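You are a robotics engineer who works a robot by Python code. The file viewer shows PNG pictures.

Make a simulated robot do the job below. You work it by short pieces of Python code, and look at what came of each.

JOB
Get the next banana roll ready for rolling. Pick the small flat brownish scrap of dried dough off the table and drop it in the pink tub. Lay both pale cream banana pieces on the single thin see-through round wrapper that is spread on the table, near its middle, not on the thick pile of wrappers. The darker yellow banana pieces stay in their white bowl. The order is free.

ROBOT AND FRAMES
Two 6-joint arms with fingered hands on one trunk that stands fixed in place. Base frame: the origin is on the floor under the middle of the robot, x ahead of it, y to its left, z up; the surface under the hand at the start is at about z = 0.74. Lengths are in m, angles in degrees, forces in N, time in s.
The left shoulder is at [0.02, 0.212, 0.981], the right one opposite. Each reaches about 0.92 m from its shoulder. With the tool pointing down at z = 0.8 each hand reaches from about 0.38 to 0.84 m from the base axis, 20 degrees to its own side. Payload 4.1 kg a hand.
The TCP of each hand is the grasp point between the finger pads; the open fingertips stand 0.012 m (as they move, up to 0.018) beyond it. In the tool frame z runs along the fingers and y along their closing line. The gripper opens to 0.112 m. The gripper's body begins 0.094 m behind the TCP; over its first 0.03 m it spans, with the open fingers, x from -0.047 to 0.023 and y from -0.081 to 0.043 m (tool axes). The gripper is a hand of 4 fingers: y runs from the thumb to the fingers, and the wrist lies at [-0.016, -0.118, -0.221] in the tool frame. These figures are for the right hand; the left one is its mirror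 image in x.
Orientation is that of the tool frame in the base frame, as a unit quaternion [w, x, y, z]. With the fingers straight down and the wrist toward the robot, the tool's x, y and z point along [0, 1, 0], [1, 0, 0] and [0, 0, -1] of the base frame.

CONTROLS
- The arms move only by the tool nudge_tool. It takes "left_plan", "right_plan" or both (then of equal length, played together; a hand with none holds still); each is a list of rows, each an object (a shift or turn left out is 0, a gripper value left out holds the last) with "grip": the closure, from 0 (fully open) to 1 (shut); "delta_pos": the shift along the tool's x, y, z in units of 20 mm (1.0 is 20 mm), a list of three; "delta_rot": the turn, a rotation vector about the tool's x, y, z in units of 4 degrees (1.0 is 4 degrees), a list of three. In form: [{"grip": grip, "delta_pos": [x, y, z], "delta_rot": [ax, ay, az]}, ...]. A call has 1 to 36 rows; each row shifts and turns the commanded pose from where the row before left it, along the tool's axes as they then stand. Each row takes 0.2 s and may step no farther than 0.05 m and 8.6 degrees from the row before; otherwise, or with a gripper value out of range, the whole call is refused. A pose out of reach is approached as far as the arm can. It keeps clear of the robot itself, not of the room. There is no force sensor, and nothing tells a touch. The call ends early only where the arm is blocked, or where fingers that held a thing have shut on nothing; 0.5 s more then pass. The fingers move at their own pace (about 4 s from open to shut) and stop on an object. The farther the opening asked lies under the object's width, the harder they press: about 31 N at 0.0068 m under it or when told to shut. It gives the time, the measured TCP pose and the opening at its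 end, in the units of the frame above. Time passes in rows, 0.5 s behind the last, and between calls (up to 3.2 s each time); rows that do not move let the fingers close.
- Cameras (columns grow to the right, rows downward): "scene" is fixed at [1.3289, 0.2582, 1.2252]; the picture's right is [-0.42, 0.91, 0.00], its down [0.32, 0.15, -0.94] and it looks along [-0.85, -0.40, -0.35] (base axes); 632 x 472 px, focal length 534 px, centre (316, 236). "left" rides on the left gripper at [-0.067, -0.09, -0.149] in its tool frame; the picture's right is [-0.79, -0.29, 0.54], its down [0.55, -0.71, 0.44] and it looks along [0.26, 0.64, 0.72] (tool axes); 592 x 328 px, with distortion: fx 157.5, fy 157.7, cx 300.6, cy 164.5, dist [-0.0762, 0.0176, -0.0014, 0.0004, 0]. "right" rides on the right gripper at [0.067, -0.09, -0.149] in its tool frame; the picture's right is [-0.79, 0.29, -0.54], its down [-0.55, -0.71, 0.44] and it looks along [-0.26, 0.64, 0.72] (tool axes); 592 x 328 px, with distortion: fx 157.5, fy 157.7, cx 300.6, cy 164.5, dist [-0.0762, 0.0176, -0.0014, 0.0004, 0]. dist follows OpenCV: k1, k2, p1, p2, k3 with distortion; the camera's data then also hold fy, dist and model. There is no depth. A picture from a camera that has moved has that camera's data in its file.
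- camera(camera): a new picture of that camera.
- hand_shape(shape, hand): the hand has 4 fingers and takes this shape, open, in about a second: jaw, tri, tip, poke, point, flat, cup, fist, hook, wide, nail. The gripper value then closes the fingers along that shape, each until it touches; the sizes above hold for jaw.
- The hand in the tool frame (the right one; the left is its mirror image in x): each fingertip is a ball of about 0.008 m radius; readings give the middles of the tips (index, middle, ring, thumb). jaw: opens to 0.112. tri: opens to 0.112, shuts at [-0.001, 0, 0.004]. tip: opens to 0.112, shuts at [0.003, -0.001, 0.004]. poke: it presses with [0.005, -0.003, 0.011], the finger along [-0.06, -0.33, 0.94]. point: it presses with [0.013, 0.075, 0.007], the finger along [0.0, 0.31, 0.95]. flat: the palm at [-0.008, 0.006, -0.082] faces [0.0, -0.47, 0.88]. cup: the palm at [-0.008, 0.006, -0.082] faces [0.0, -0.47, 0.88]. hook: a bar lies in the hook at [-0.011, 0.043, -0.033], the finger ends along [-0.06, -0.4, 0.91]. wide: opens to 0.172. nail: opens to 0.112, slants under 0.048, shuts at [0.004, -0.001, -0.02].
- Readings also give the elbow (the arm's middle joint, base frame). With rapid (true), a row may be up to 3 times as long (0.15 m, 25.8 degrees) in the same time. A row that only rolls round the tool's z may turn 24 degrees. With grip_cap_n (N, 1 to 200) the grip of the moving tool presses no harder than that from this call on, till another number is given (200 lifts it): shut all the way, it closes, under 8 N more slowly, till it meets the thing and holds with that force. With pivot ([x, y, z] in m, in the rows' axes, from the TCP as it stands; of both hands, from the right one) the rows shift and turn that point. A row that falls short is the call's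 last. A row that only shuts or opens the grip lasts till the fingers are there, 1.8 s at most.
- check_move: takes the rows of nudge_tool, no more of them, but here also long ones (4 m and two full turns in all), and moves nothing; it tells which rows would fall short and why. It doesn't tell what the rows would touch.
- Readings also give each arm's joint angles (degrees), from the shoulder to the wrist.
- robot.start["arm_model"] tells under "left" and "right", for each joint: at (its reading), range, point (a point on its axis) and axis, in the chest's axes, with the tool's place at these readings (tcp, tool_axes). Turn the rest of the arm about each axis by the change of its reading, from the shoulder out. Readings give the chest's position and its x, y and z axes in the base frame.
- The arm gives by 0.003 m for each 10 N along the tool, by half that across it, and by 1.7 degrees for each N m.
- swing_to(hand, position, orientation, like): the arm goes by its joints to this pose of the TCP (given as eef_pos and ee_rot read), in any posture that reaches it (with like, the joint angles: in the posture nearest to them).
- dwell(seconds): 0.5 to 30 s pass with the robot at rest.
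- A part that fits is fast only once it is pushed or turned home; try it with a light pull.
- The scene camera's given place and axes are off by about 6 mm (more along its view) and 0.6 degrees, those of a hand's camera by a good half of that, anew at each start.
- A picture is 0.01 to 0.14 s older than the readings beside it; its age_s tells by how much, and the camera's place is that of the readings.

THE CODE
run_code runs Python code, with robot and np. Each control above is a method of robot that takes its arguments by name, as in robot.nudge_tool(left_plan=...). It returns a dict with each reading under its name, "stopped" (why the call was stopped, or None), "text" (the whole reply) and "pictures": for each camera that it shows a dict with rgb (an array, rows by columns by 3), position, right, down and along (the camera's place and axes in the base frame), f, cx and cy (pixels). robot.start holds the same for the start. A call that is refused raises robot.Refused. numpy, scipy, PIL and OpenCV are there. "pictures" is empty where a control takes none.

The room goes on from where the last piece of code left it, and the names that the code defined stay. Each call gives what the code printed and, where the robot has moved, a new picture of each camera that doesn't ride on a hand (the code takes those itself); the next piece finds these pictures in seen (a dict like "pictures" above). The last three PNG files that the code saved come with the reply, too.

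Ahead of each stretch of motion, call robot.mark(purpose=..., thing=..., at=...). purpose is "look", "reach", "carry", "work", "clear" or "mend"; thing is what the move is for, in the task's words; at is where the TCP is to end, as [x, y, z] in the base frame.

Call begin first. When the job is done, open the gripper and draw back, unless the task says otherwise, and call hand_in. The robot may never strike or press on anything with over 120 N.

Request:
begin()

```text
The code runs in /workdir/runs/start0.
time_s: 0.0
left_eef_pos: [0.5886, 0.2693, 1.0599]
left_ee_rot: [0.0, 0.707, 0.707, 0.001]
left_grip_width: 0.1116
left_shape: jaw
left_fingertips: [[-0.0129, 0.0627, 0.0043], [0.0108, 0.0645, 0.0036], [0.0343, 0.064, -0.0003], [-0.0004, -0.0645, 0.0021]]
left_joint angles: [-10.6, 19.8, 0.0, 91.0, -36.8, 39.4, 26.5]
left_elbow: [0.1764, 0.2988, 1.3115]
right_eef_pos: [0.5553, -0.2961, 1.0757]
right_ee_rot: [0.0, 0.707, 0.707, 0.0]
right_grip_width: 0.1115
right_shape: jaw
right_fingertips: [[0.0119, 0.063, 0.0041], [-0.0109, 0.0638, 0.0043], [-0.0334, 0.0645, 0.0003], [-0.0007, -0.0641, 0.0015]]
right_joint angles: [-9.0, 14.1, 0.0, 94.2, -34.0, 40.7, 22.2]
right_elbow: [0.1409, -0.3128, 1.32]
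chest position: [-0.0003, 0.0008, 0.9818]
chest axes: [[1.0, 0.0, 0.0], [0.0, 1.0, 0.0], [0.0, 0.0, 1.0]]
at 0 s; pictures: scene
```

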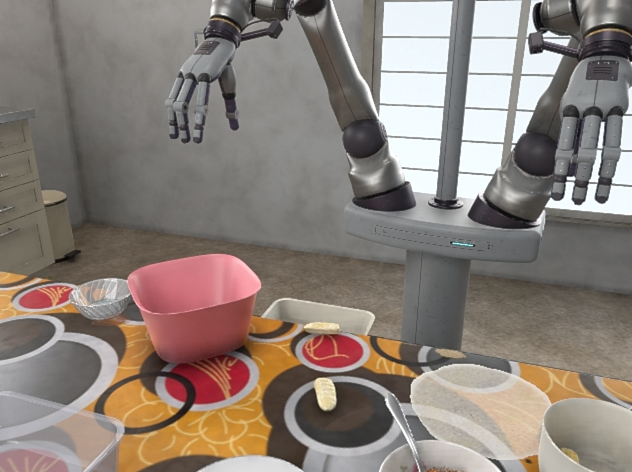

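```python
from PIL import Image
import cv2, json
print(robot.start.keys())
print(robot.start['arm_model'])
P={}
for c in ['scene','left','right']:
    r=robot.camera(camera=c)
    p=r['pictures'][c]; P[c]=p
    print({k:(v if k!='rgb' else v.shape) for k,v in p.items()})
    im=Image.fromarray(p['rgb']); im.resize((im.width*2,im.height*2),Image.LANCZOS).save(f'{c}0.png')
print(r['text'])
```

```text
dict_keys(['stopped', 'text', 'time_s', 'left_eef_pos', 'left_ee_rot', 'left_grip_width', 'left_shape', 'left_fingertips', 'left_joint angles', 'left_elbow', 'right_eef_pos', 'right_ee_rot', 'right_grip_width', 'right_shape', 'right_fingertips', 'right_joint angles', 'right_elbow', 'chest position', 'chest axes', 'pictures', 'arm_model'])
{'left': {'at': [-10.6, 19.81, 0.0, 91.03, -36.79, 39.39, 26.54], 'range': [[-129.0, 129.0], [-84.0, 118.0], [0.0, 0.0], [2.0, 147.0], [-164.0, 164.0], [-115.0, 115.0], [-172.0, 172.0]], 'point': [[0.02, 0.1566, -0.1514], [0.02, 0.2119, 0.0], [0.0572, 0.2414, 0.1011], [0.1776, 0.3001, 0.3275], [0.2728, 0.284, 0.3355], [0.4706, 0.2859, 0.2998], [0.5127, 0.2859, 0.2439]], 'axis': [[0.0, 0.3429, 0.9394], [0.184, 0.9233, -0.3371], [0.0, 0.0, 0.0], [0.184, 0.9233, -0.3371], [-0.9187, 0.2835, 0.2752], [0.3567, 0.8946, 0.2693], [-0.6022, -0.0002, 0.7984]], 'slides': [False, False, False, False, False, False, False], 'tcp': [0.5888, 0.2694, 0.0785], 'tool_axes': [[-0.0001, 1.0, 0.0002], [1.0, 0.0001, 0.0004], [0.0004, 0.0002, -1.0]]}, 'right': {'at': [-9.0, 14.05, 0.0, 94.15, -34.0, 40.68, 22.23], 'range': [[-129.0, 129.0], [-84.0, 118.0], [0.0, 0.0], [2.0, 147.0], [-164.0, 164.0], [-115.0, 115.0], [-172.0, 172.0]], 'point': [[0.02, -0.1566, -0.1514], [0.02, -0.2119, 0.0], [0.0468, -0.2451, 0.1032], [0.1441, -0.3143, 0.3376], [0.2396, -0.3023, 0.3489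], [0.4376, -0.3131, 0.3168], [0.4798, -0.3131, 0.2609]], 'axis': [[0.0, 0.3429, -0.9394], [-0.1564, 0.9278, 0.3387], [0.0, 0.0, 0.0], [-0.1564, 0.9278, 0.3387], [0.9383, 0.2467, -0.2425], [-0.3022, 0.9257, -0.2276], [0.6018, 0.0001, -0.7986]], 'slides': [False, False, False, False, False, False, False], 'tcp': [0.5558, -0.2965, 0.0955], 'tool_axes': [[-0.0001, 1.0, 0.0], [1.0, 0.0001, 0.0], [0.0, 0.0, -1.0]]}}
{'position': array([1.3289, 0.2582, 1.2252]), 'right': array([-0.422 ,  0.9066,  0.    ]), 'down': array([ 0.3151,  0.1467, -0.9377]), 'along': array([-0.8501, -0.3957, -0.3476]), 'f': 534.0, 'cx': 316.0, 'cy': 236.0, 'age_s': 0.12, 'rgb': (472, 632, 3)}
{'position': array([0.4997, 0.2018, 1.2083]), 'right': array([-0.2865, -0.7921, -0.539 ]), 'down': array([-0.7099,  0.5532, -0.4359]), 'along': array([ 0.6434,  0.2577, -0.7208]), 'f': 157.5, 'cx': 300.6, 'cy': 164.5, 'fy': 157.7, 'dist': array([-0.0762,  0.0176, -0.0014,  0.0004,  0.    ]), 'model': 'radial', 'age_s': 0.116, 'rgb': (328, 592, 3)}
{'position': array([ 0.4655, -0.2308,  1.2245]), 'right': array([ 0.2861, -0.7921,  0.5393]), 'down': array([-0.7107, -0.5529, -0.435 ]), 'along': array([ 0.6427, -0.2588, -0.7211]), 'f': 157.5, 'cx': 300.6, 'cy': 164.5, 'fy': 157.7, 'dist': array([-0.0762,  0.0176, -0.0014,  0.0004,  0.    ]), 'model': 'radial', 'age_s': 0.118, 'rgb': (328, 592, 3)}
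taken
at 0 s; pictures: scene0.png, left0.png, right0.png
```

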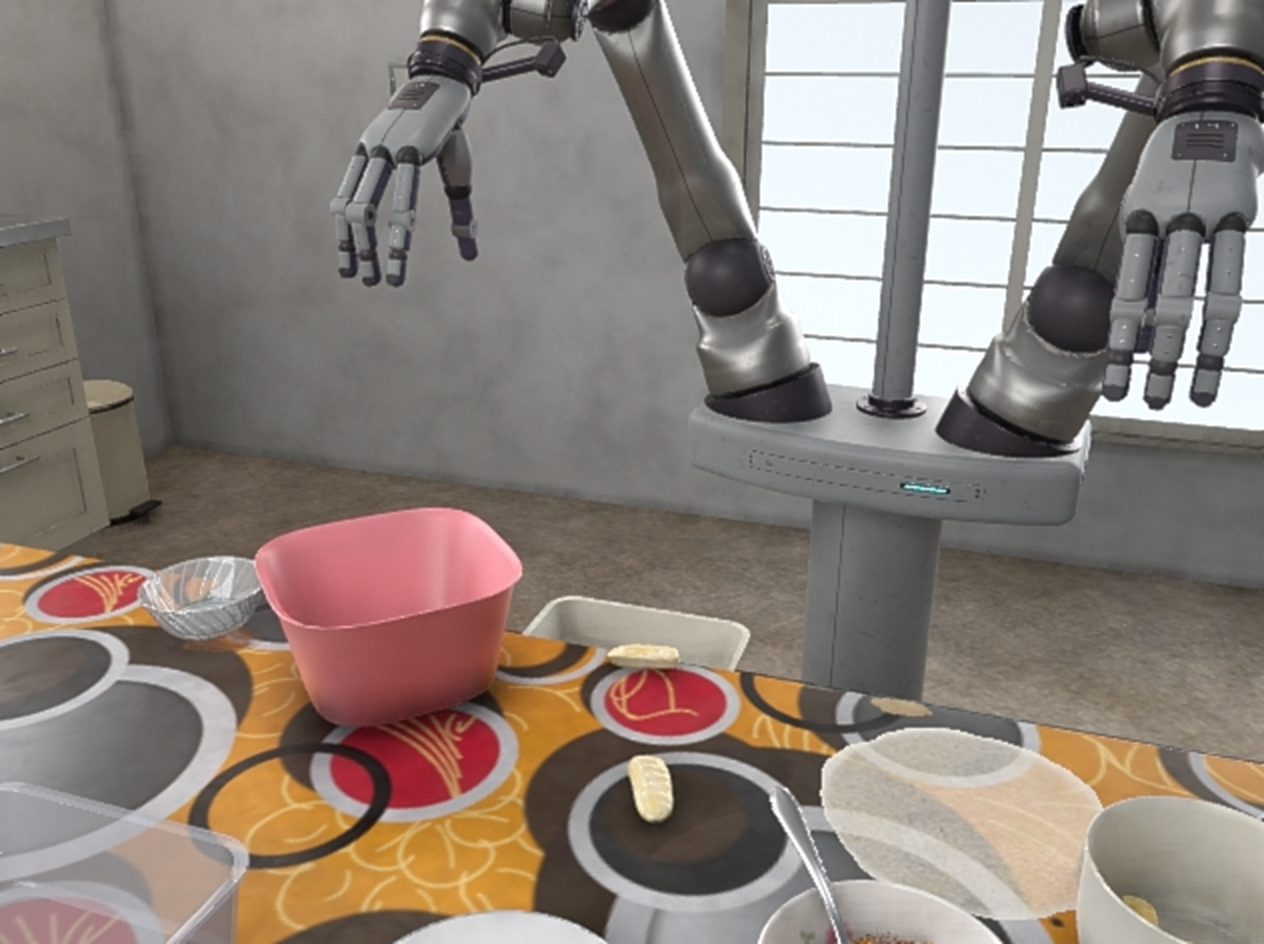

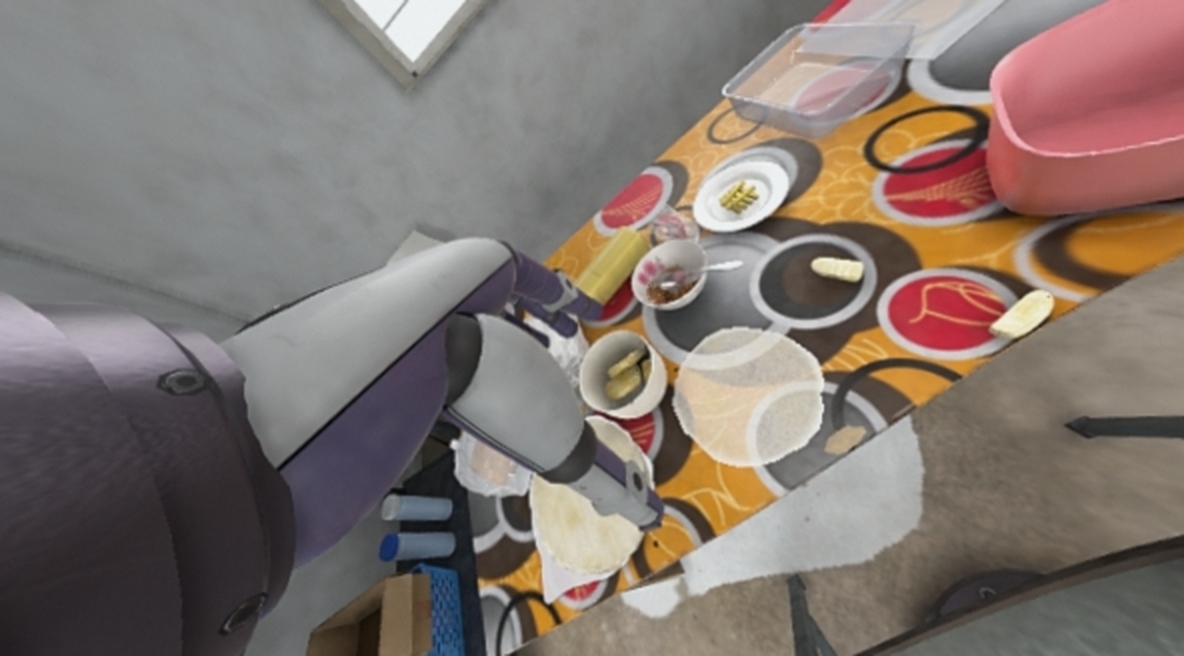

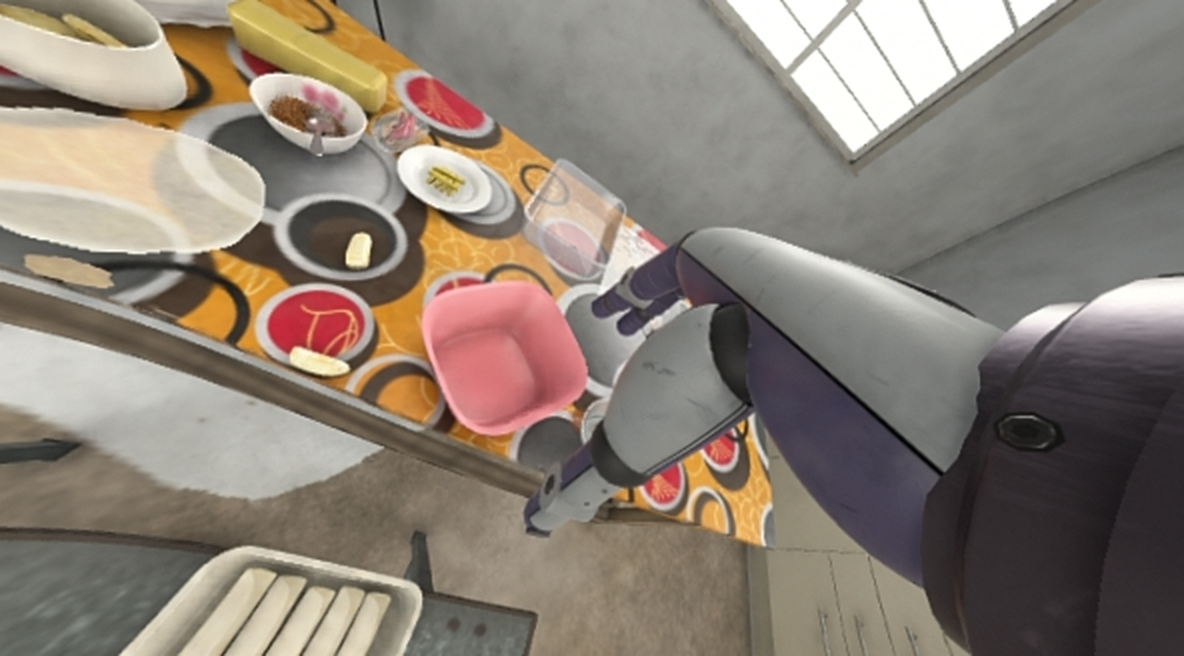

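```python
from scipy.spatial.transform import Rotation as Rot
def Rcam(p): return np.array([p['right'],p['down'],p['along']]).T
def K(p): return np.array([[p['f'],0,p['cx']],[0,p.get('fy',p['f']),p['cy']],[0,0,1.]])
def D(p): return np.array(p.get('dist',np.zeros(5)),float)
def ray(p,uv):
    n=cv2.undistortPointsIter(np.array([[uv]],float),K(p),D(p),None,None,(cv2.TERM_CRITERIA_COUNT|cv2.TERM_CRITERIA_EPS,100,1e-9))[0,0]
    d=Rcam(p)@np.array([n[0],n[1],1]); return np.array(p['position']),d/np.linalg.norm(d)
def onz(p,uv,z):
    o,d=ray(p,uv); return o+d*(z-o[2])/d[2]
def proj(p,X):
    X=np.atleast_2d(X); c=(X-p['position'])@Rcam(p)
    x=c[:,0]/c[:,2]; y=c[:,1]/c[:,2]; k1,k2,p1,p2,k3=D(p); r2=x*x+y*y
    f=1+k1*r2+k2*r2*r2+k3*r2**3
    xd=x*f+2*p1*x*y+p2*(r2+2*x*x); yd=y*f+p1*(r2+2*y*y)+2*p2*x*y
    uv=np.c_[p['f']*xd+p['cx'],p.get('fy',p['f'])*yd+p['cy']]
    uv[c[:,2]<=0.01]=-1000
    return uv
def tri(obs):
    A=np.zeros((3,3));b=np.zeros(3)
    for p,uv in obs:
        o,d=ray(p,uv);M=np.eye(3)-np.outer(d,d);A+=M;b+=M@o
    X=np.linalg.solve(A,b)
    return X,[np.round(proj(p,X)[0]-uv,1) for p,uv in obs]
def ortho(p,z,x0,x1,y0,y1,res=0.001,grid=0.05):
    xs=np.arange(x1,x0,-res); ys=np.arange(y1,y0,-res)
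    XX,YY=np.meshgrid(xs,ys,indexing='ij')
    uv=proj(p,np.c_[XX.ravel(),YY.ravel(),np.full(XX.size,z)]).astype(np.float32)
    im=cv2.remap(p['rgb'],uv[:,0].reshape(XX.shape),uv[:,1].reshape(XX.shape),cv2.INTER_CUBIC)
    if grid:
        o=im.copy()
        for x in np.arange(np.ceil(x0/grid)*grid,x1,grid):
            r=int(round((x1-x)/res)); cv2.line(o,(0,r),(im.shape[1],r),(0,255,255),1); cv2.putText(im,f'{x:.2f}',(2,r-2),0,0.4,(0,0,255),1);cv2.putText(o,f'{x:.2f}',(2,r-2),0,0.4,(0,0,255),1)
        for y in np.arange(np.ceil(y0/grid)*grid,y1,grid):
            c=int(round((y1-y)/res)); cv2.line(o,(c,0),(c,im.shape[0]),(0,255,255),1); cv2.putText(im,f'{y:.2f}',(c+2,12),0,0.4,(0,0,255),1);cv2.putText(o,f'{y:.2f}',(c+2,12),0,0.4,(0,0,255),1)
        im=cv2.addWeighted(im,0.65,o,0.35,0)
    return im
def crop(p,u0,u1,v0,v1,s=8):
    return np.array(Image.fromarray(p['rgb'][v0:v1,u0:u1]).resize(((u1-u0)*s,(v1-v0)*s),Image.BICUBIC))
def sv(a,n): Image.fromarray(a).save(n)
h=lambda *a: (np.array(a)-0.5)/2
for n,o in dict(scrap=[(901,707),(845,439),(68,271)],b1=[(643,656),(1023,314),(319,362)],b2=[(651,789),(838,268),(358,251)]).items():
    ob=[(P[c],h(*uv)) for c,uv in zip(['scene','left','right'],o)]
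    print(n,tri(ob),tri(ob[1:])); print([np.round(onz(p,uv,0.745),4) for p,uv in ob])
for c in P: sv(ortho(P[c],0.74,0.35,1.1,-0.55,0.55),f'o_{c}.png')
```

```text
scrap (array([0.54933152, 0.14131589, 0.74489751]), [array([ 1.7, -2.9]), array([-0.6,  2.1]), array([11.1,  1.1])]) (array([0.54640386, 0.13955217, 0.75781387]), [array([1.4, 2. ]), array([ 4.1, -1.4])])
[array([0.5593, 0.1406, 0.745 ]), array([0.5525, 0.1375, 0.745 ]), array([0.5438, 0.1495, 0.745 ])]
b1 (array([ 0.57788817, -0.07716466,  0.75266026]), [array([ 2.1, -2. ]), array([-1.,  2.]), array([ 3.8, -0.3])]) (array([ 0.57460004, -0.07460317,  0.7627752 ]), [array([1.9, 1.5]), array([ 1.3, -1.3])])
[array([ 0.5736, -0.0831,  0.745 ]), array([ 0.5817, -0.0864,  0.745 ]), array([ 0.5747, -0.0687,  0.745 ])]
b2 (array([0.7408837 , 0.00215689, 0.74997186]), [array([ 1.9, -3. ]), array([-1.1,  2.1]), array([3.2, 0.3])]) (array([0.73285156, 0.00277869, 0.7631476 ]), [array([0.9, 1.2]), array([ 0.9, -1.1])])
[array([ 7.423e-01, -2.000e-04,  7.450e-01]), array([ 0.7472, -0.0064,  0.745 ]), array([0.7385, 0.0111, 0.745 ])]
at 0 s; pictures: o_scene.png, o_left.png, o_right.png
```

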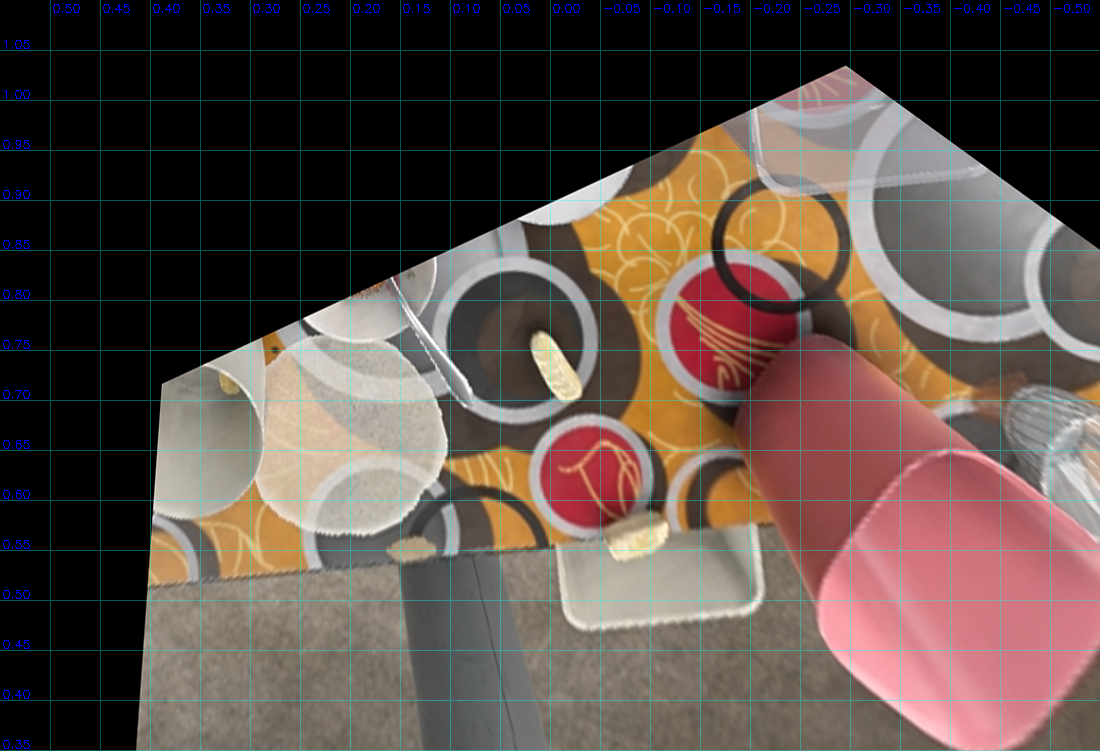

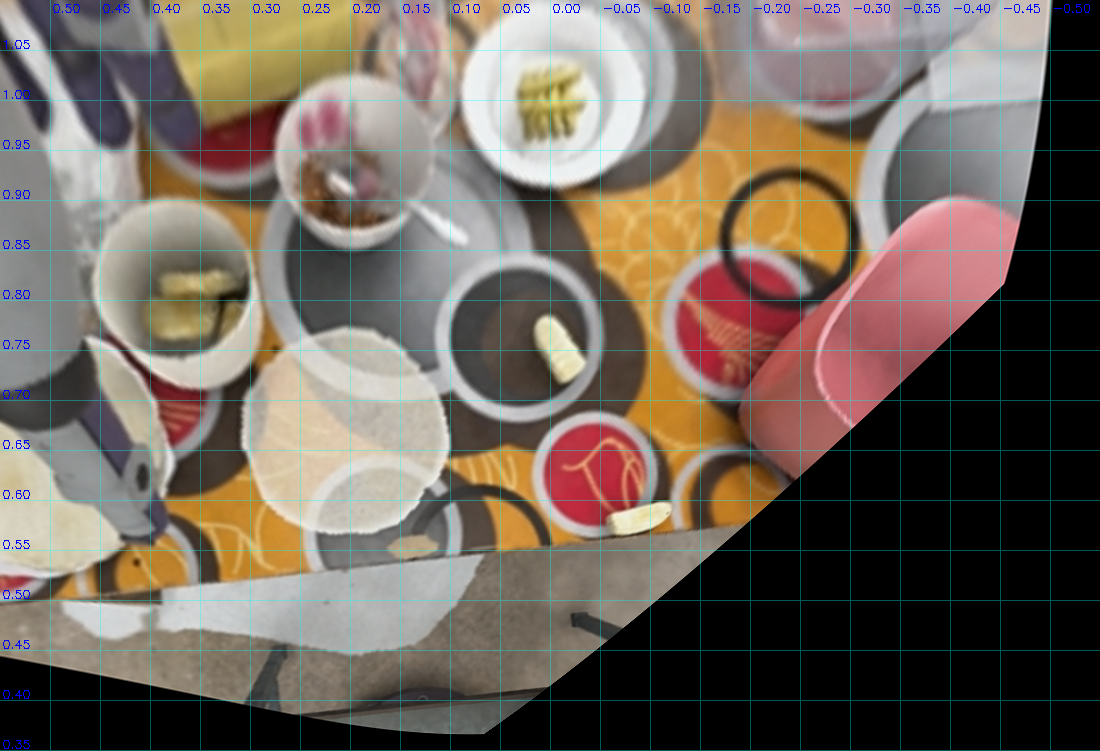

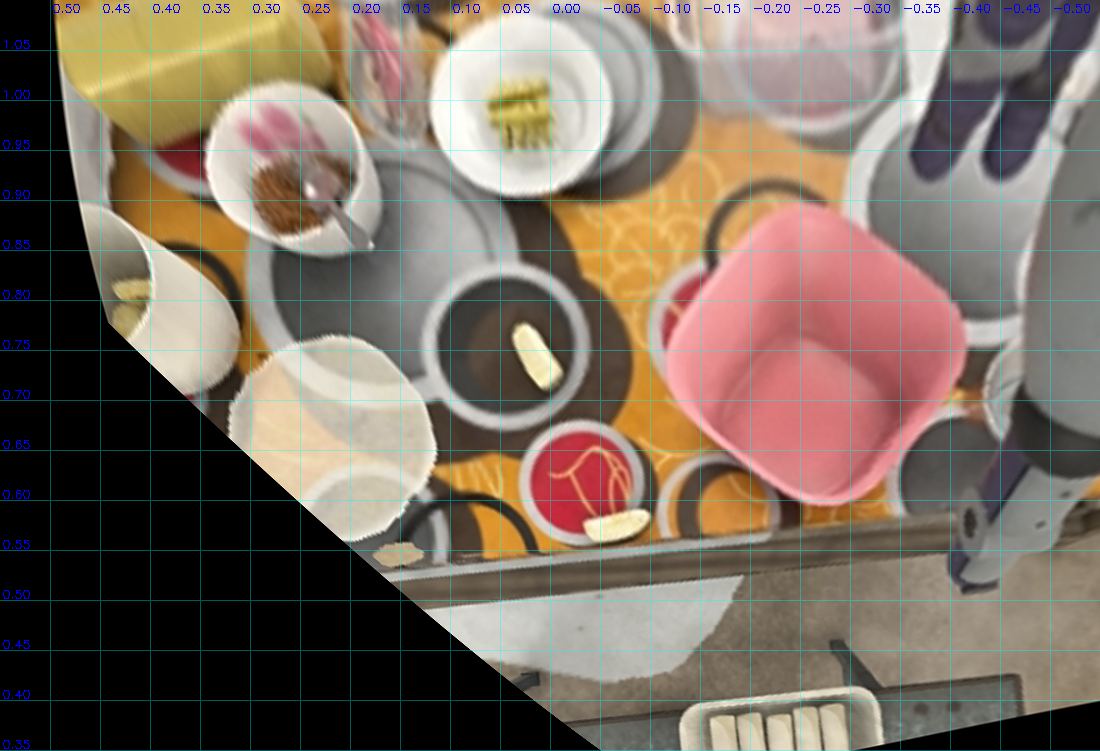

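```python
def avgpic(c,n=6):
    ps=[robot.camera(camera=c)['pictures'][c] for _ in range(n)]
    p=dict(ps[-1]); p['rgb']=np.mean([q['rgb'] for q in ps],0).round().astype(np.uint8)
    return p
for c in P: P[c]=avgpic(c)
print(robot.camera(camera='scene').keys())
sv(np.vstack([crop(P['scene'],400,500,335,375,12),crop(P['scene'],275,375,305,345,12)]),'a.png')
sv(np.vstack([crop(P['left'],390,540,120,240,8)]),'b.png')
sv(np.vstack([crop(P['right'],0,200,100,210,6)]),'c.png')
```

```text
dict_keys(['stopped', 'text', 'taken', 'pictures'])
at 0 s; pictures: a.png, b.png, c.png
```

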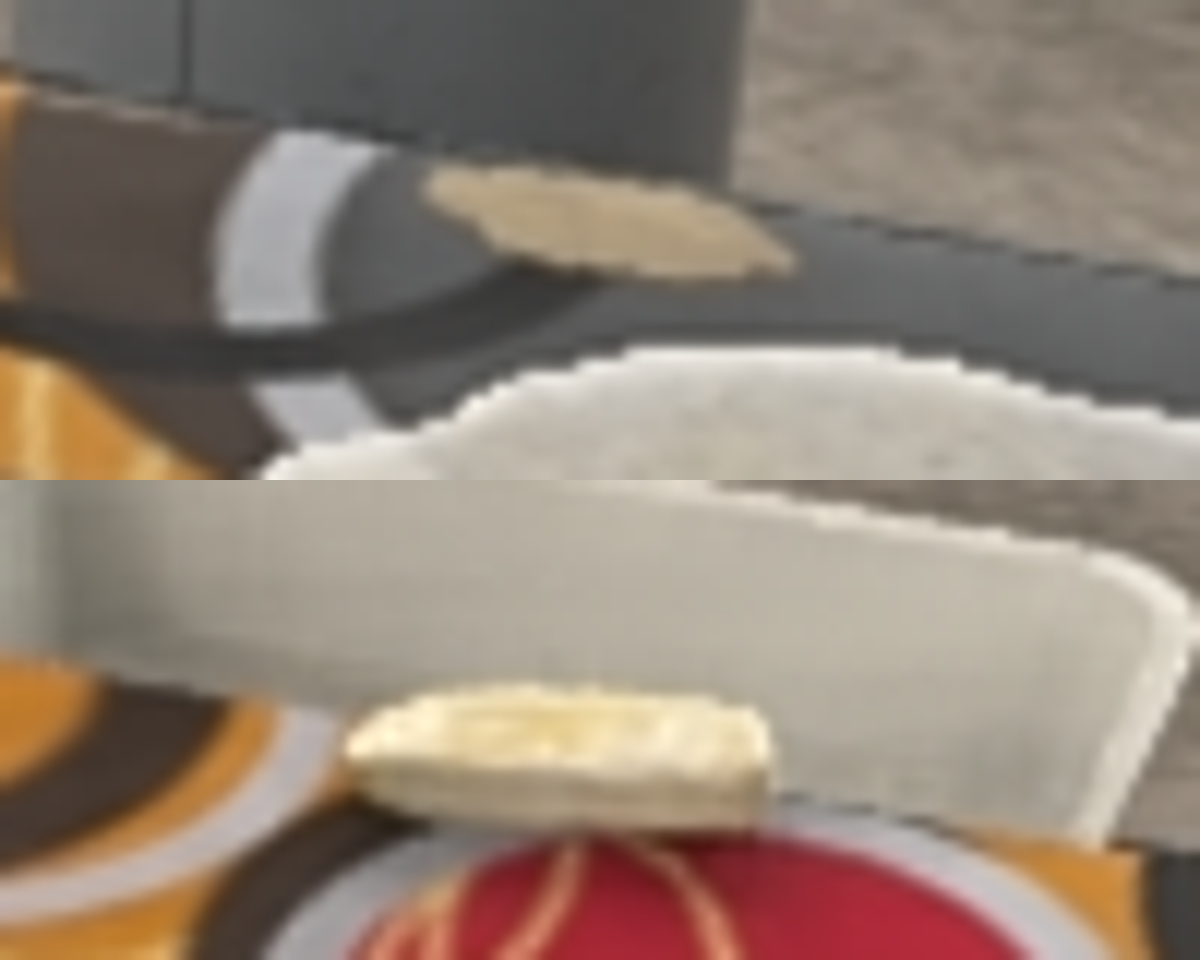

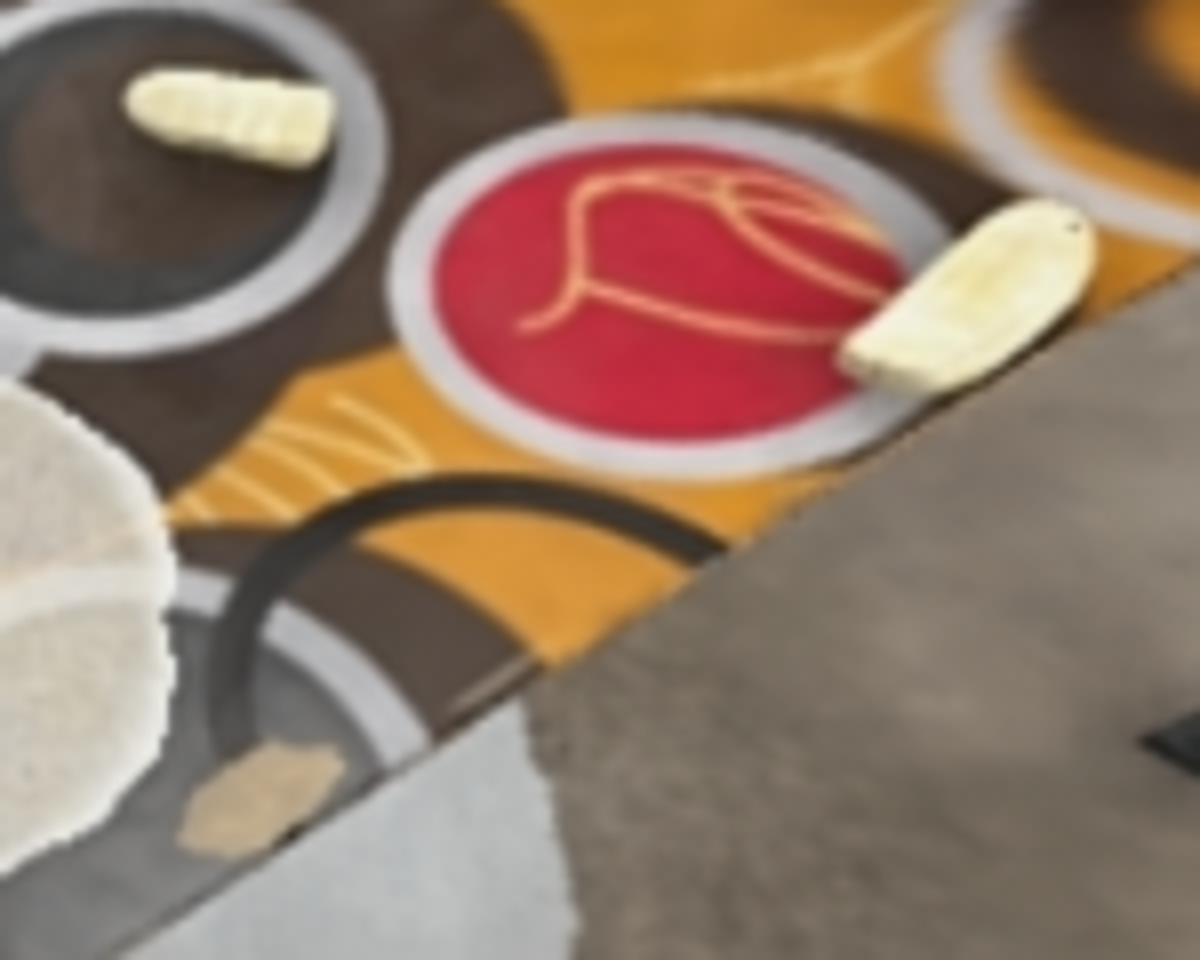

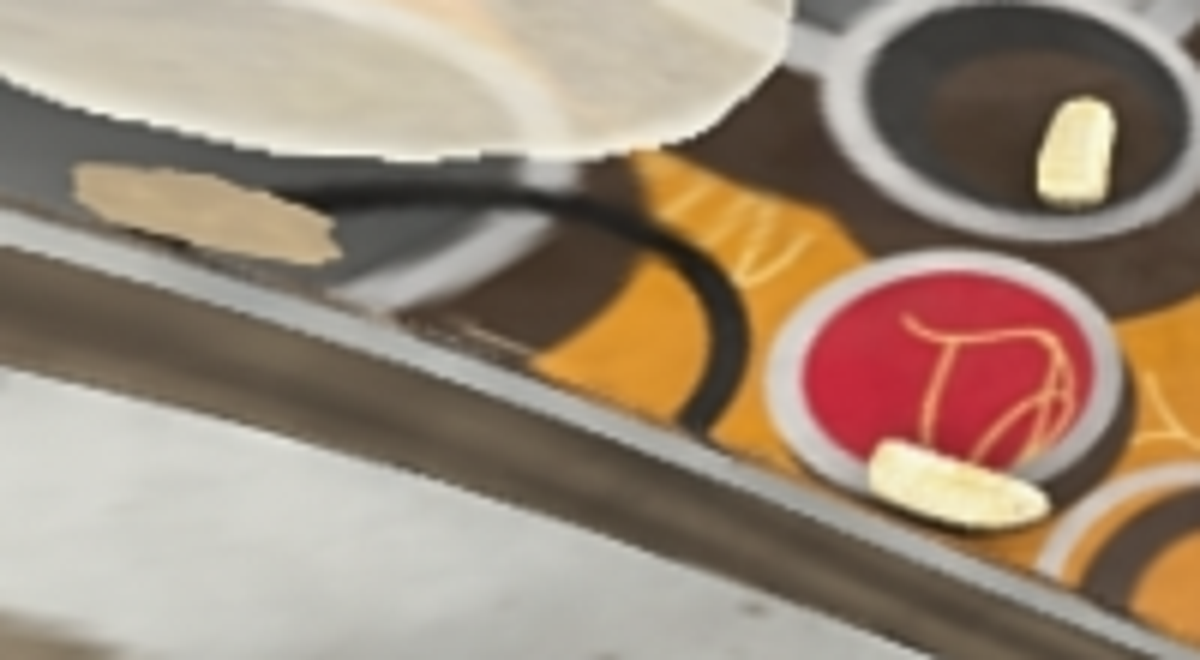

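```python
from scipy.optimize import least_squares
CAL={'scene':np.zeros(6),'left':np.zeros(6),'right':np.zeros(6),'z':0.745}
def corr(p,e):
    q=dict(p); R=Rcam(p); U,_,Vt=np.linalg.svd(R); R=U@Vt
    q['position']=np.array(p['position'])+R@e[:3]
    R2=R@Rot.from_rotvec(e[3:]).as_matrix()
    q['right'],q['down'],q['along']=R2.T
    return q
PICS=[dict(cam=c,p=P[c],e=np.zeros(6)) for c in ['scene','left','right']]
def cp(i): 
    d=PICS[i]; return corr(d['p'],CAL[d['cam']]+d['e'])
def rays(p,uv):
    n=cv2.undistortPointsIter(np.array(uv,float).reshape(-1,1,2),K(p),D(p),None,None,(3,100,1e-9))[:,0]
    return np.c_[n,np.ones(len(n))]
def edge_x(y): return 0.553-0.105*y
def tablemask(x,y,m):
    ok=x>edge_x(y)+m
    for cx,cy,r in OBST: ok=ok and np.hypot(x-cx,y-cy)>r+m
    return ok
OBST=[(0.745,0.0,0.04),(0.578,-0.08,0.035),(0.68,-0.27,0.10),(0.8,0.37,0.09),(0.92,0.2,0.085),(0.99,0.0,0.09)]
def match(i,j,box=(0.5,0.98,-0.32,0.42),res=0.001,hw=22,sr=28,step=20,thr=0.85):
    a,b=cp(i),cp(j); x0,x1,y0,y1=box; z=CAL['z']
    A=cv2.GaussianBlur(ortho(a,z,*box,res=res,grid=0),(0,0),1.2).astype(np.float32);B=cv2.GaussianBlur(ortho(b,z,*box,res=res,grid=0),(0,0),1.2).astype(np.float32)
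    out=[]
    g=A.mean(2); gx=cv2.Sobel(g,cv2.CV_32F,1,0)/8; gy=cv2.Sobel(g,cv2.CV_32F,0,1)/8
    for r in range(hw+sr,A.shape[0]-hw-sr,step):
        for c in range(hw+sr,A.shape[1]-hw-sr,step):
            x=x1-r*res;y=y1-c*res
            if not tablemask(x,y,hw*res*1.1): continue
            s=np.s_[r-hw:r+hw+1,c-hw:c+hw+1]
            T=A[s]
            if T.sum(2).min()<3: continue
            M=np.array([[np.mean(gx[s]**2),np.mean(gx[s]*gy[s])],[0,np.mean(gy[s]**2)]]);M[1,0]=M[0,1]
            ev=np.linalg.eigvalsh(M)
            if ev[0]<1.5 or ev[0]/ev[1]<0.12: continue
            W=B[r-hw-sr:r+hw+sr+1,c-hw-sr:c+hw+sr+1]
            S=cv2.matchTemplate(W,T,cv2.TM_CCOEFF_NORMED)
            k=np.unravel_index(S.argmax(),S.shape)
            if S.max()<thr or min(k)==0 or max(k)==2*sr: continue
            if W[k[0]:k[0]+2*hw+1,k[1]:k[1]+2*hw+1].sum(2).min()<3: continue
            N=S[k[0]-1:k[0]+2,k[1]-1:k[1]+2].astype(float)
            gr=np.array([(N[2,1]-N[0,1])/2,(N[1,2]-N[1,0])/2]); hxy=(N[2,2]-N[2,0]-N[0,2]+N[0,0])/4
            H=np.array([[N[2,1]-2*N[1,1]+N[0,1],hxy],[hxy,N[1,2]-2*N[1,1]+N[1,0]]])
            d=-np.linalg.solve(H,gr)
            if abs(d).max()>1.2: continue
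            dr,dc=k[0]-sr+d[0],k[1]-sr+d[1]
            out.append(np.r_[proj(a,np.array([x,y,z]))[0],proj(b,np.array([x-dr*res,y-dc*res,z]))[0],x,y,dr,dc,S.max()])
    return np.array(out)
MT={}
for i,j in [(0,1),(0,2),(1,2)]:
    m=match(i,j); med=np.median(m[:,6:8],0); m=m[np.linalg.norm(m[:,6:8]-med,axis=1)<9]; MT[i,j]=m; print(i,j,len(m),med)
EXTRA=[]  # (pic index, world point, uv, sigma px)
def solve(verbose=True,sp=0.0004,sr_=0.0015):
    n=len(PICS); cams=['scene','left','right']
    RY={k:(rays(PICS[k[0]]['p'],m[:,:2]),rays(PICS[k[1]]['p'],m[:,2:4])) for k,m in MT.items() if len(m)}
    def setv(v):
        for k,c in enumerate(cams): CAL[c]=v[6*k:6*k+6]
        CAL['z']=v[18]
        for k in range(n): PICS[k]['e']=v[19+6*k:25+6*k]
    def gp(p,r):
        d=r@Rcam(p).T; return (p['position']+d*((CAL['z']-p['position'][2])/d[:,2])[:,None])[:,:2]
    def f(v,rep=False):
        setv(v); C=[cp(k) for k in range(n)]; res=[]
        for (i,j),(ra,rb) in RY.items():
            e=(gp(C[i],ra)-gp(C[j],rb))/0.001
            if rep: print((i,j),len(e),'med err mm',np.median(np.linalg.norm(e,axis=1)).round(2))
            nn=np.linalg.norm(e,axis=1,keepdims=True)+1e-9
            res.append((e/nn*np.sqrt(np.log1p(nn**2))).ravel())
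        for i,X,uv,s in EXTRA:
            e=proj(C[i],X)[0]-uv
            if rep: print('extra',i,e.round(1))
            res.append(e/s)
        res.append(CAL['scene']/np.array([.004,.004,.007,.007,.007,.007]))
        for c in cams[1:]: res.append(CAL[c]/np.array([.0025,.0025,.004,.0045,.0045,.0045]))
        res.append([(CAL['z']-0.74)/0.01])
        for k in range(n): res.append(PICS[k]['e']/(np.array([sp]*3+[sr_]*3) if PICS[k]['cam']!='scene' else 1e-5))
        return np.concatenate(res)
    v0=np.r_[CAL['scene'],CAL['left'],CAL['right'],CAL['z'],np.concatenate([d['e'] for d in PICS])]
    s=least_squares(f,v0,x_scale=0.001); f(s.x,verbose)
    cov=np.linalg.inv(s.jac.T@s.jac)
    for c in cams: print(c,(CAL[c][:3]*1000).round(1),np.degrees(CAL[c][3:]).round(2))
    print('z',CAL['z'],'+-',np.sqrt(cov[18,18]))
solve()
S=robot.start
def Rq(q): return Rot.from_quat([q[1],q[2],q[3],q[0]]).as_matrix()
def tipsW(s,hd): return np.array(s[hd+'_eef_pos'])+np.array(s[hd+'_fingertips'])@Rq(s[hd+'_ee_rot']).T
def showtips(p,T,box,s=8,rad=0.008):
    u0,u1,v0,v1=box; im=crop(p,*box,s).copy()
    for X in T:
        d=X-p['position']; d/=np.linalg.norm(d); a=np.cross(d,[0.3,0.2,1]);a/=np.linalg.norm(a);b=np.cross(d,a)
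        th=np.linspace(0,2*np.pi,40)
        uv=proj(p,X+rad*(np.outer(np.cos(th),a)+np.outer(np.sin(th),b)))
        cv2.polylines(im,[((uv-[u0,v0]+0.5)*s).astype(np.int32)],True,(0,255,0),1)
    return im
sv(np.hstack([showtips(cp(0),tipsW(S,'right'),(160,250,100,160)),showtips(cp(0),tipsW(S,'left'),(540,620,160,220))]),'a.png')
sv(np.hstack([showtips(cp(1),tipsW(S,'left'),(250,350,120,280),6),showtips(cp(2),tipsW(S,'right'),(250,350,120,280),6)]),'b.png')
```

```text
0 1 149 [6.05885769 4.73140271]
0 2 107 [14.50124345 -4.57579435]
1 2 108 [ 8.23913296 -8.97000923]
(0, 1) 149 med err mm 0.29
(0, 2) 107 med err mm 0.32
(1, 2) 108 med err mm 0.28
scene [ 0.8 -7.9  2.2] [-0.45  0.15 -0.05]
left [-0.9  1.8  3.2] [-0.31  0.11  0.22]
right [1.  0.6 6.8] [ 0.08  0.21 -0.04]
z 0.7410834599338736 +- 0.0030488987676692324
at 0 s; pictures: a.png, b.png
```

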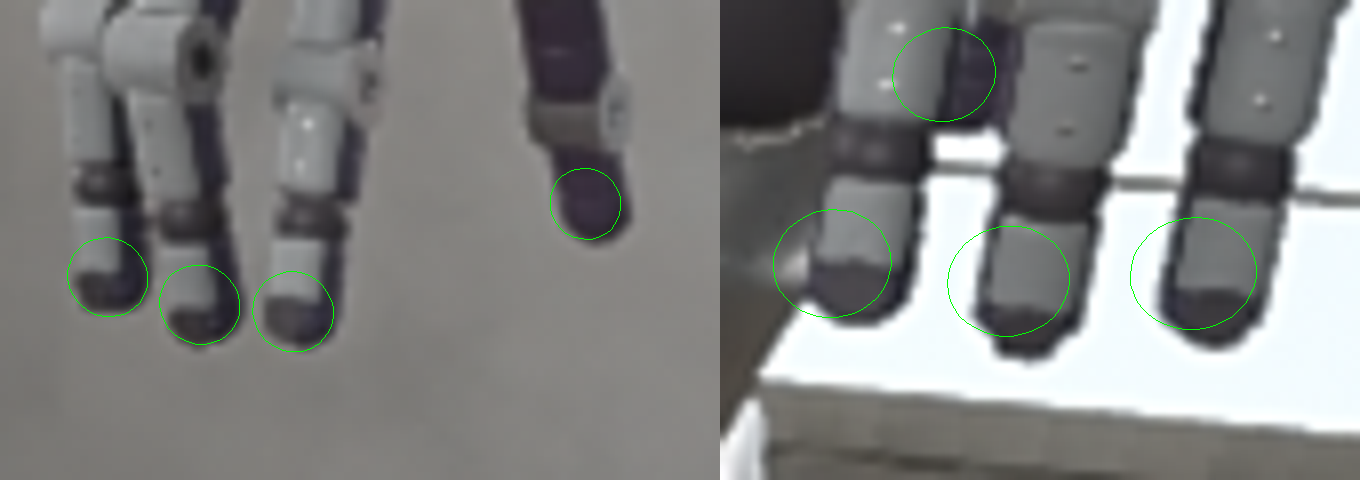

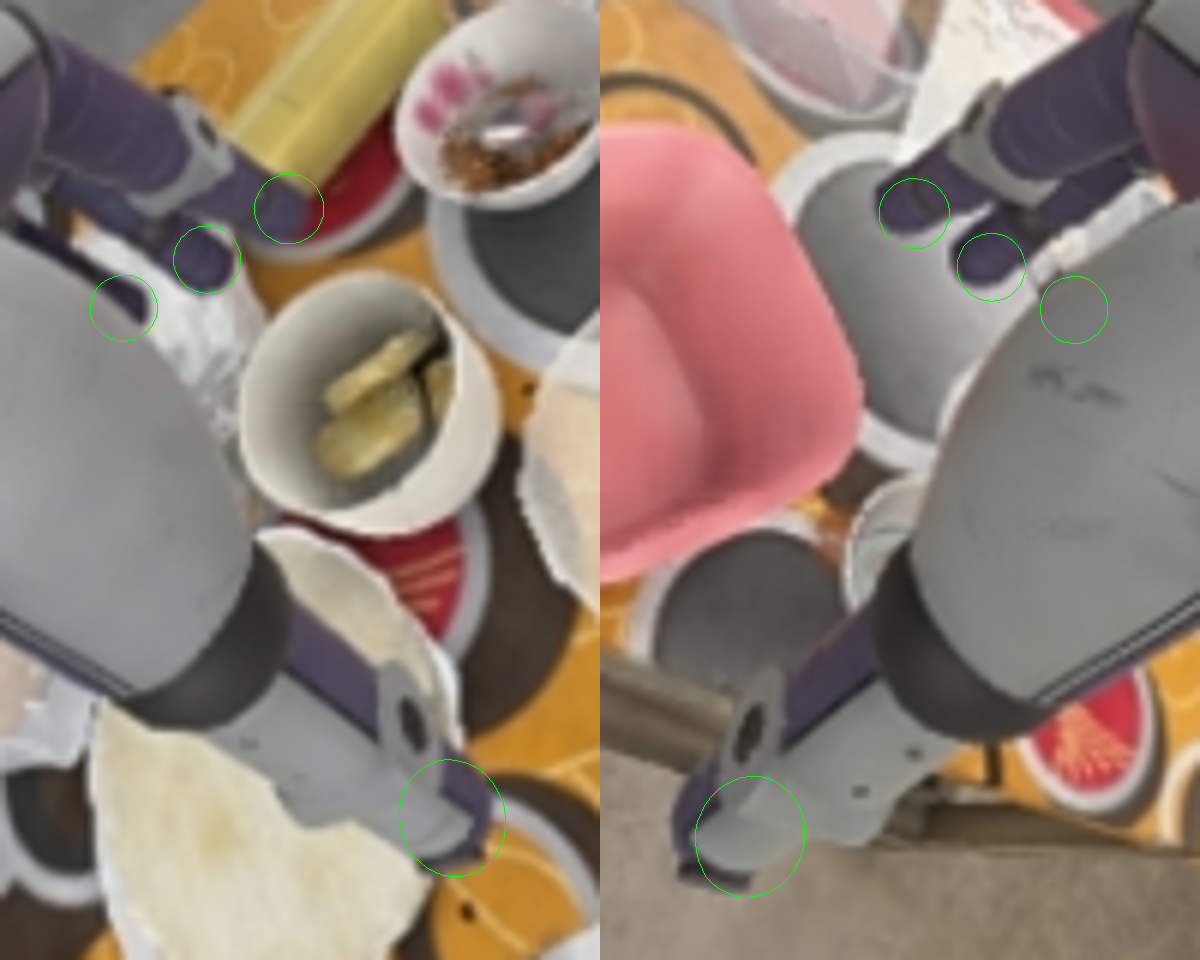

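```python
def px(o,s,uv): return np.array(o)+np.array(uv)/s-0.5
TR=tipsW(S,'right');TL=tipsW(S,'left')
EXTRA=[(0,TR[2],px((160,100),8,(111,280)),.7),(0,TR[1],px((160,100),8,(203,310)),.7),(0,TR[0],px((160,100),8,(299,316)),.7),(0,TR[3],px((160,100),8,(594,208)),.7),
(0,TL[0],px((540,160),8,(140,273)),.8),(0,TL[1],px((540,160),8,(308,298)),.8),(0,TL[2],px((540,160),8,(492,296)),.8),
(1,TL[0],px((250,120),6,(276,207)),.8),(1,TL[1],px((250,120),6,(201,258)),.8),(1,TL[3],px((250,120),6,(442,812)),2),
(2,TR[0],px((250,120),6,(308,205)),.8),(2,TR[1],px((250,120),6,(383,258)),.8),(2,TR[3],px((250,120),6,(125,828)),2)]
for i,j in [(0,1),(0,2),(1,2)]: MT[i,j]=match(i,j,sr=5)
solve()
sv(np.vstack([ortho(cp(k),CAL['z'],0.51,0.63,-0.15,0.25,res=0.00033,grid=0.02) for k in range(3)]),'a.png')
sv(np.hstack([ortho(cp(k),CAL['z'],0.68,0.80,-0.06,0.06,res=0.00025,grid=0.02) for k in range(3)]),'b.png')
sv(np.hstack([ortho(cp(k),0.86,0.5,0.85,-0.45,-0.1,res=0.0007,grid=0.05) for k in range(3)]),'c.png')
```

```text
(0, 1) 148 med err mm 0.31
(0, 2) 109 med err mm 0.31
(1, 2) 105 med err mm 0.28
extra 0 [0.2 0.3]
extra 0 [ 0.2 -0. ]
extra 0 [-0.1  0.1]
extra 0 [-0.3  0. ]
extra 0 [-1.   0.5]
extra 0 [ 0.2 -0.3]
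extra 0 [ 0.4 -1. ]
extra 1 [0.6 0.4]
extra 1 [-0.4  0.2]
extra 1 [-1.4 -0.6]
extra 2 [-0.2  0.3]
extra 2 [0.1 0.4]
extra 2 [ 2.2 -1.2]
scene [ -0.3 -10.    5.3] [-0.47  0.12 -0.11]
left [1.4 1.7 0.8] [-0.34  0.1   0.15]
right [2.8 2.3 5.8] [ 0.1   0.18 -0.12]
z 0.7422270495897463 +- 0.0006143822467562419
at 0 s; pictures: a.png, b.png, c.png
```

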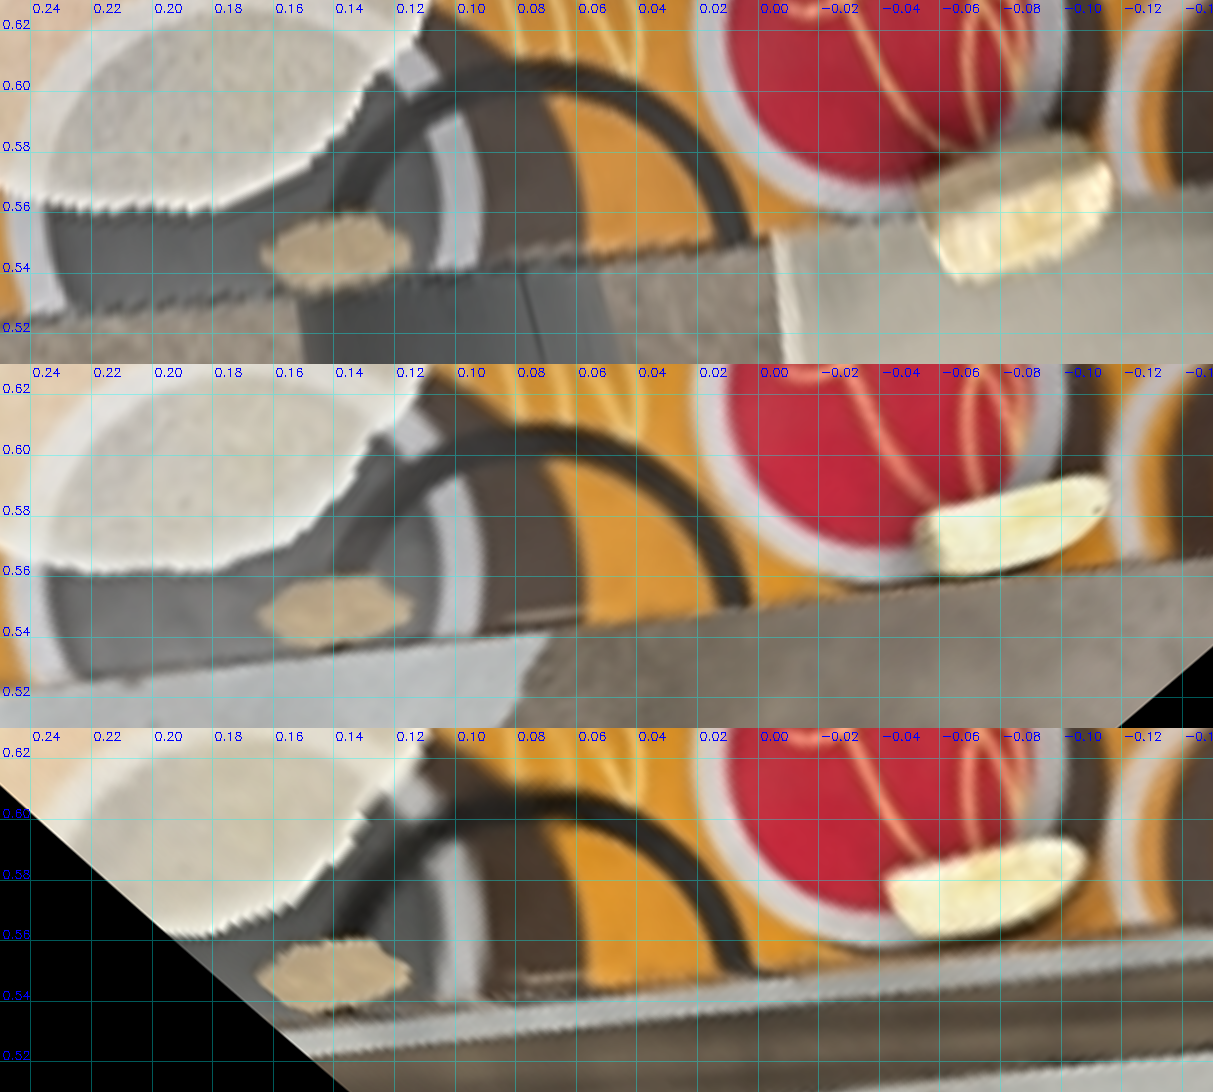

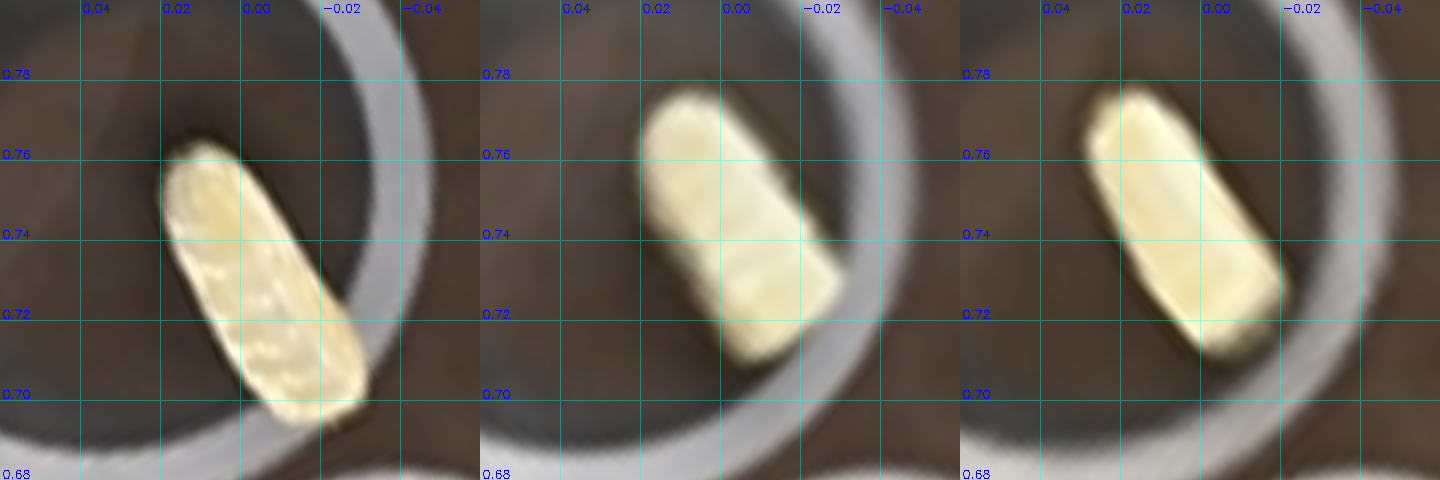

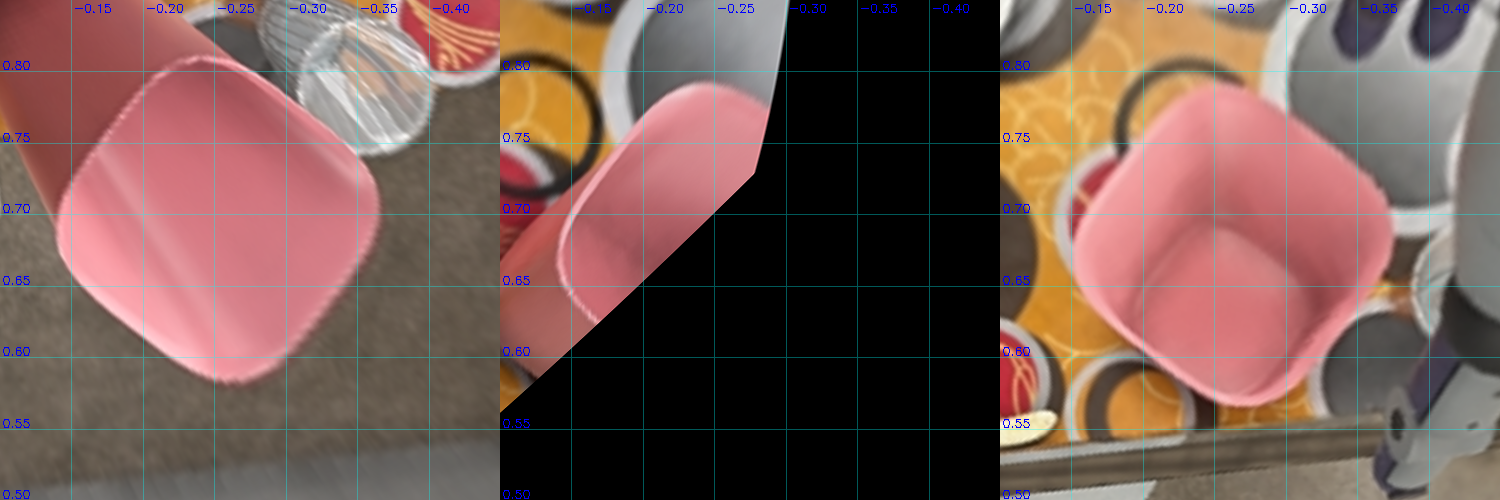

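```python
print('spoon',tri([(cp(0),np.array([389,395.])),(cp(1),np.array([370,131.5])),(cp(2),np.array([158.5,77]))]))
sv(np.vstack([np.hstack([ortho(cp(k),0.753,0.69,0.79,-0.05,0.05,res=0.00025,grid=0.02)[:400,:400] for k in range(3)]),np.hstack([ortho(cp(k),0.753,0.53,0.63,-0.13,-0.03,res=0.00025,grid=0.02)[:400,:400] for k in range(3)])]),'a.png')
sv(np.hstack([ortho(cp(k),0.743,0.53,0.83,0.05,0.35,res=0.0006,grid=0.05) for k in range(3)]),'b.png')
sv(np.hstack([ortho(cp(k),0.83,0.6,0.95,0.1,0.45,res=0.0007,grid=0.05) for k in range(3)]),'c.png')
```

```text
spoon (array([0.79138481, 0.10721948, 0.81744161]), [array([-0.9,  0.5]), array([0.2, 0. ]), array([-0.6, -0.4])])
at 0 s; pictures: a.png, b.png, c.png
```

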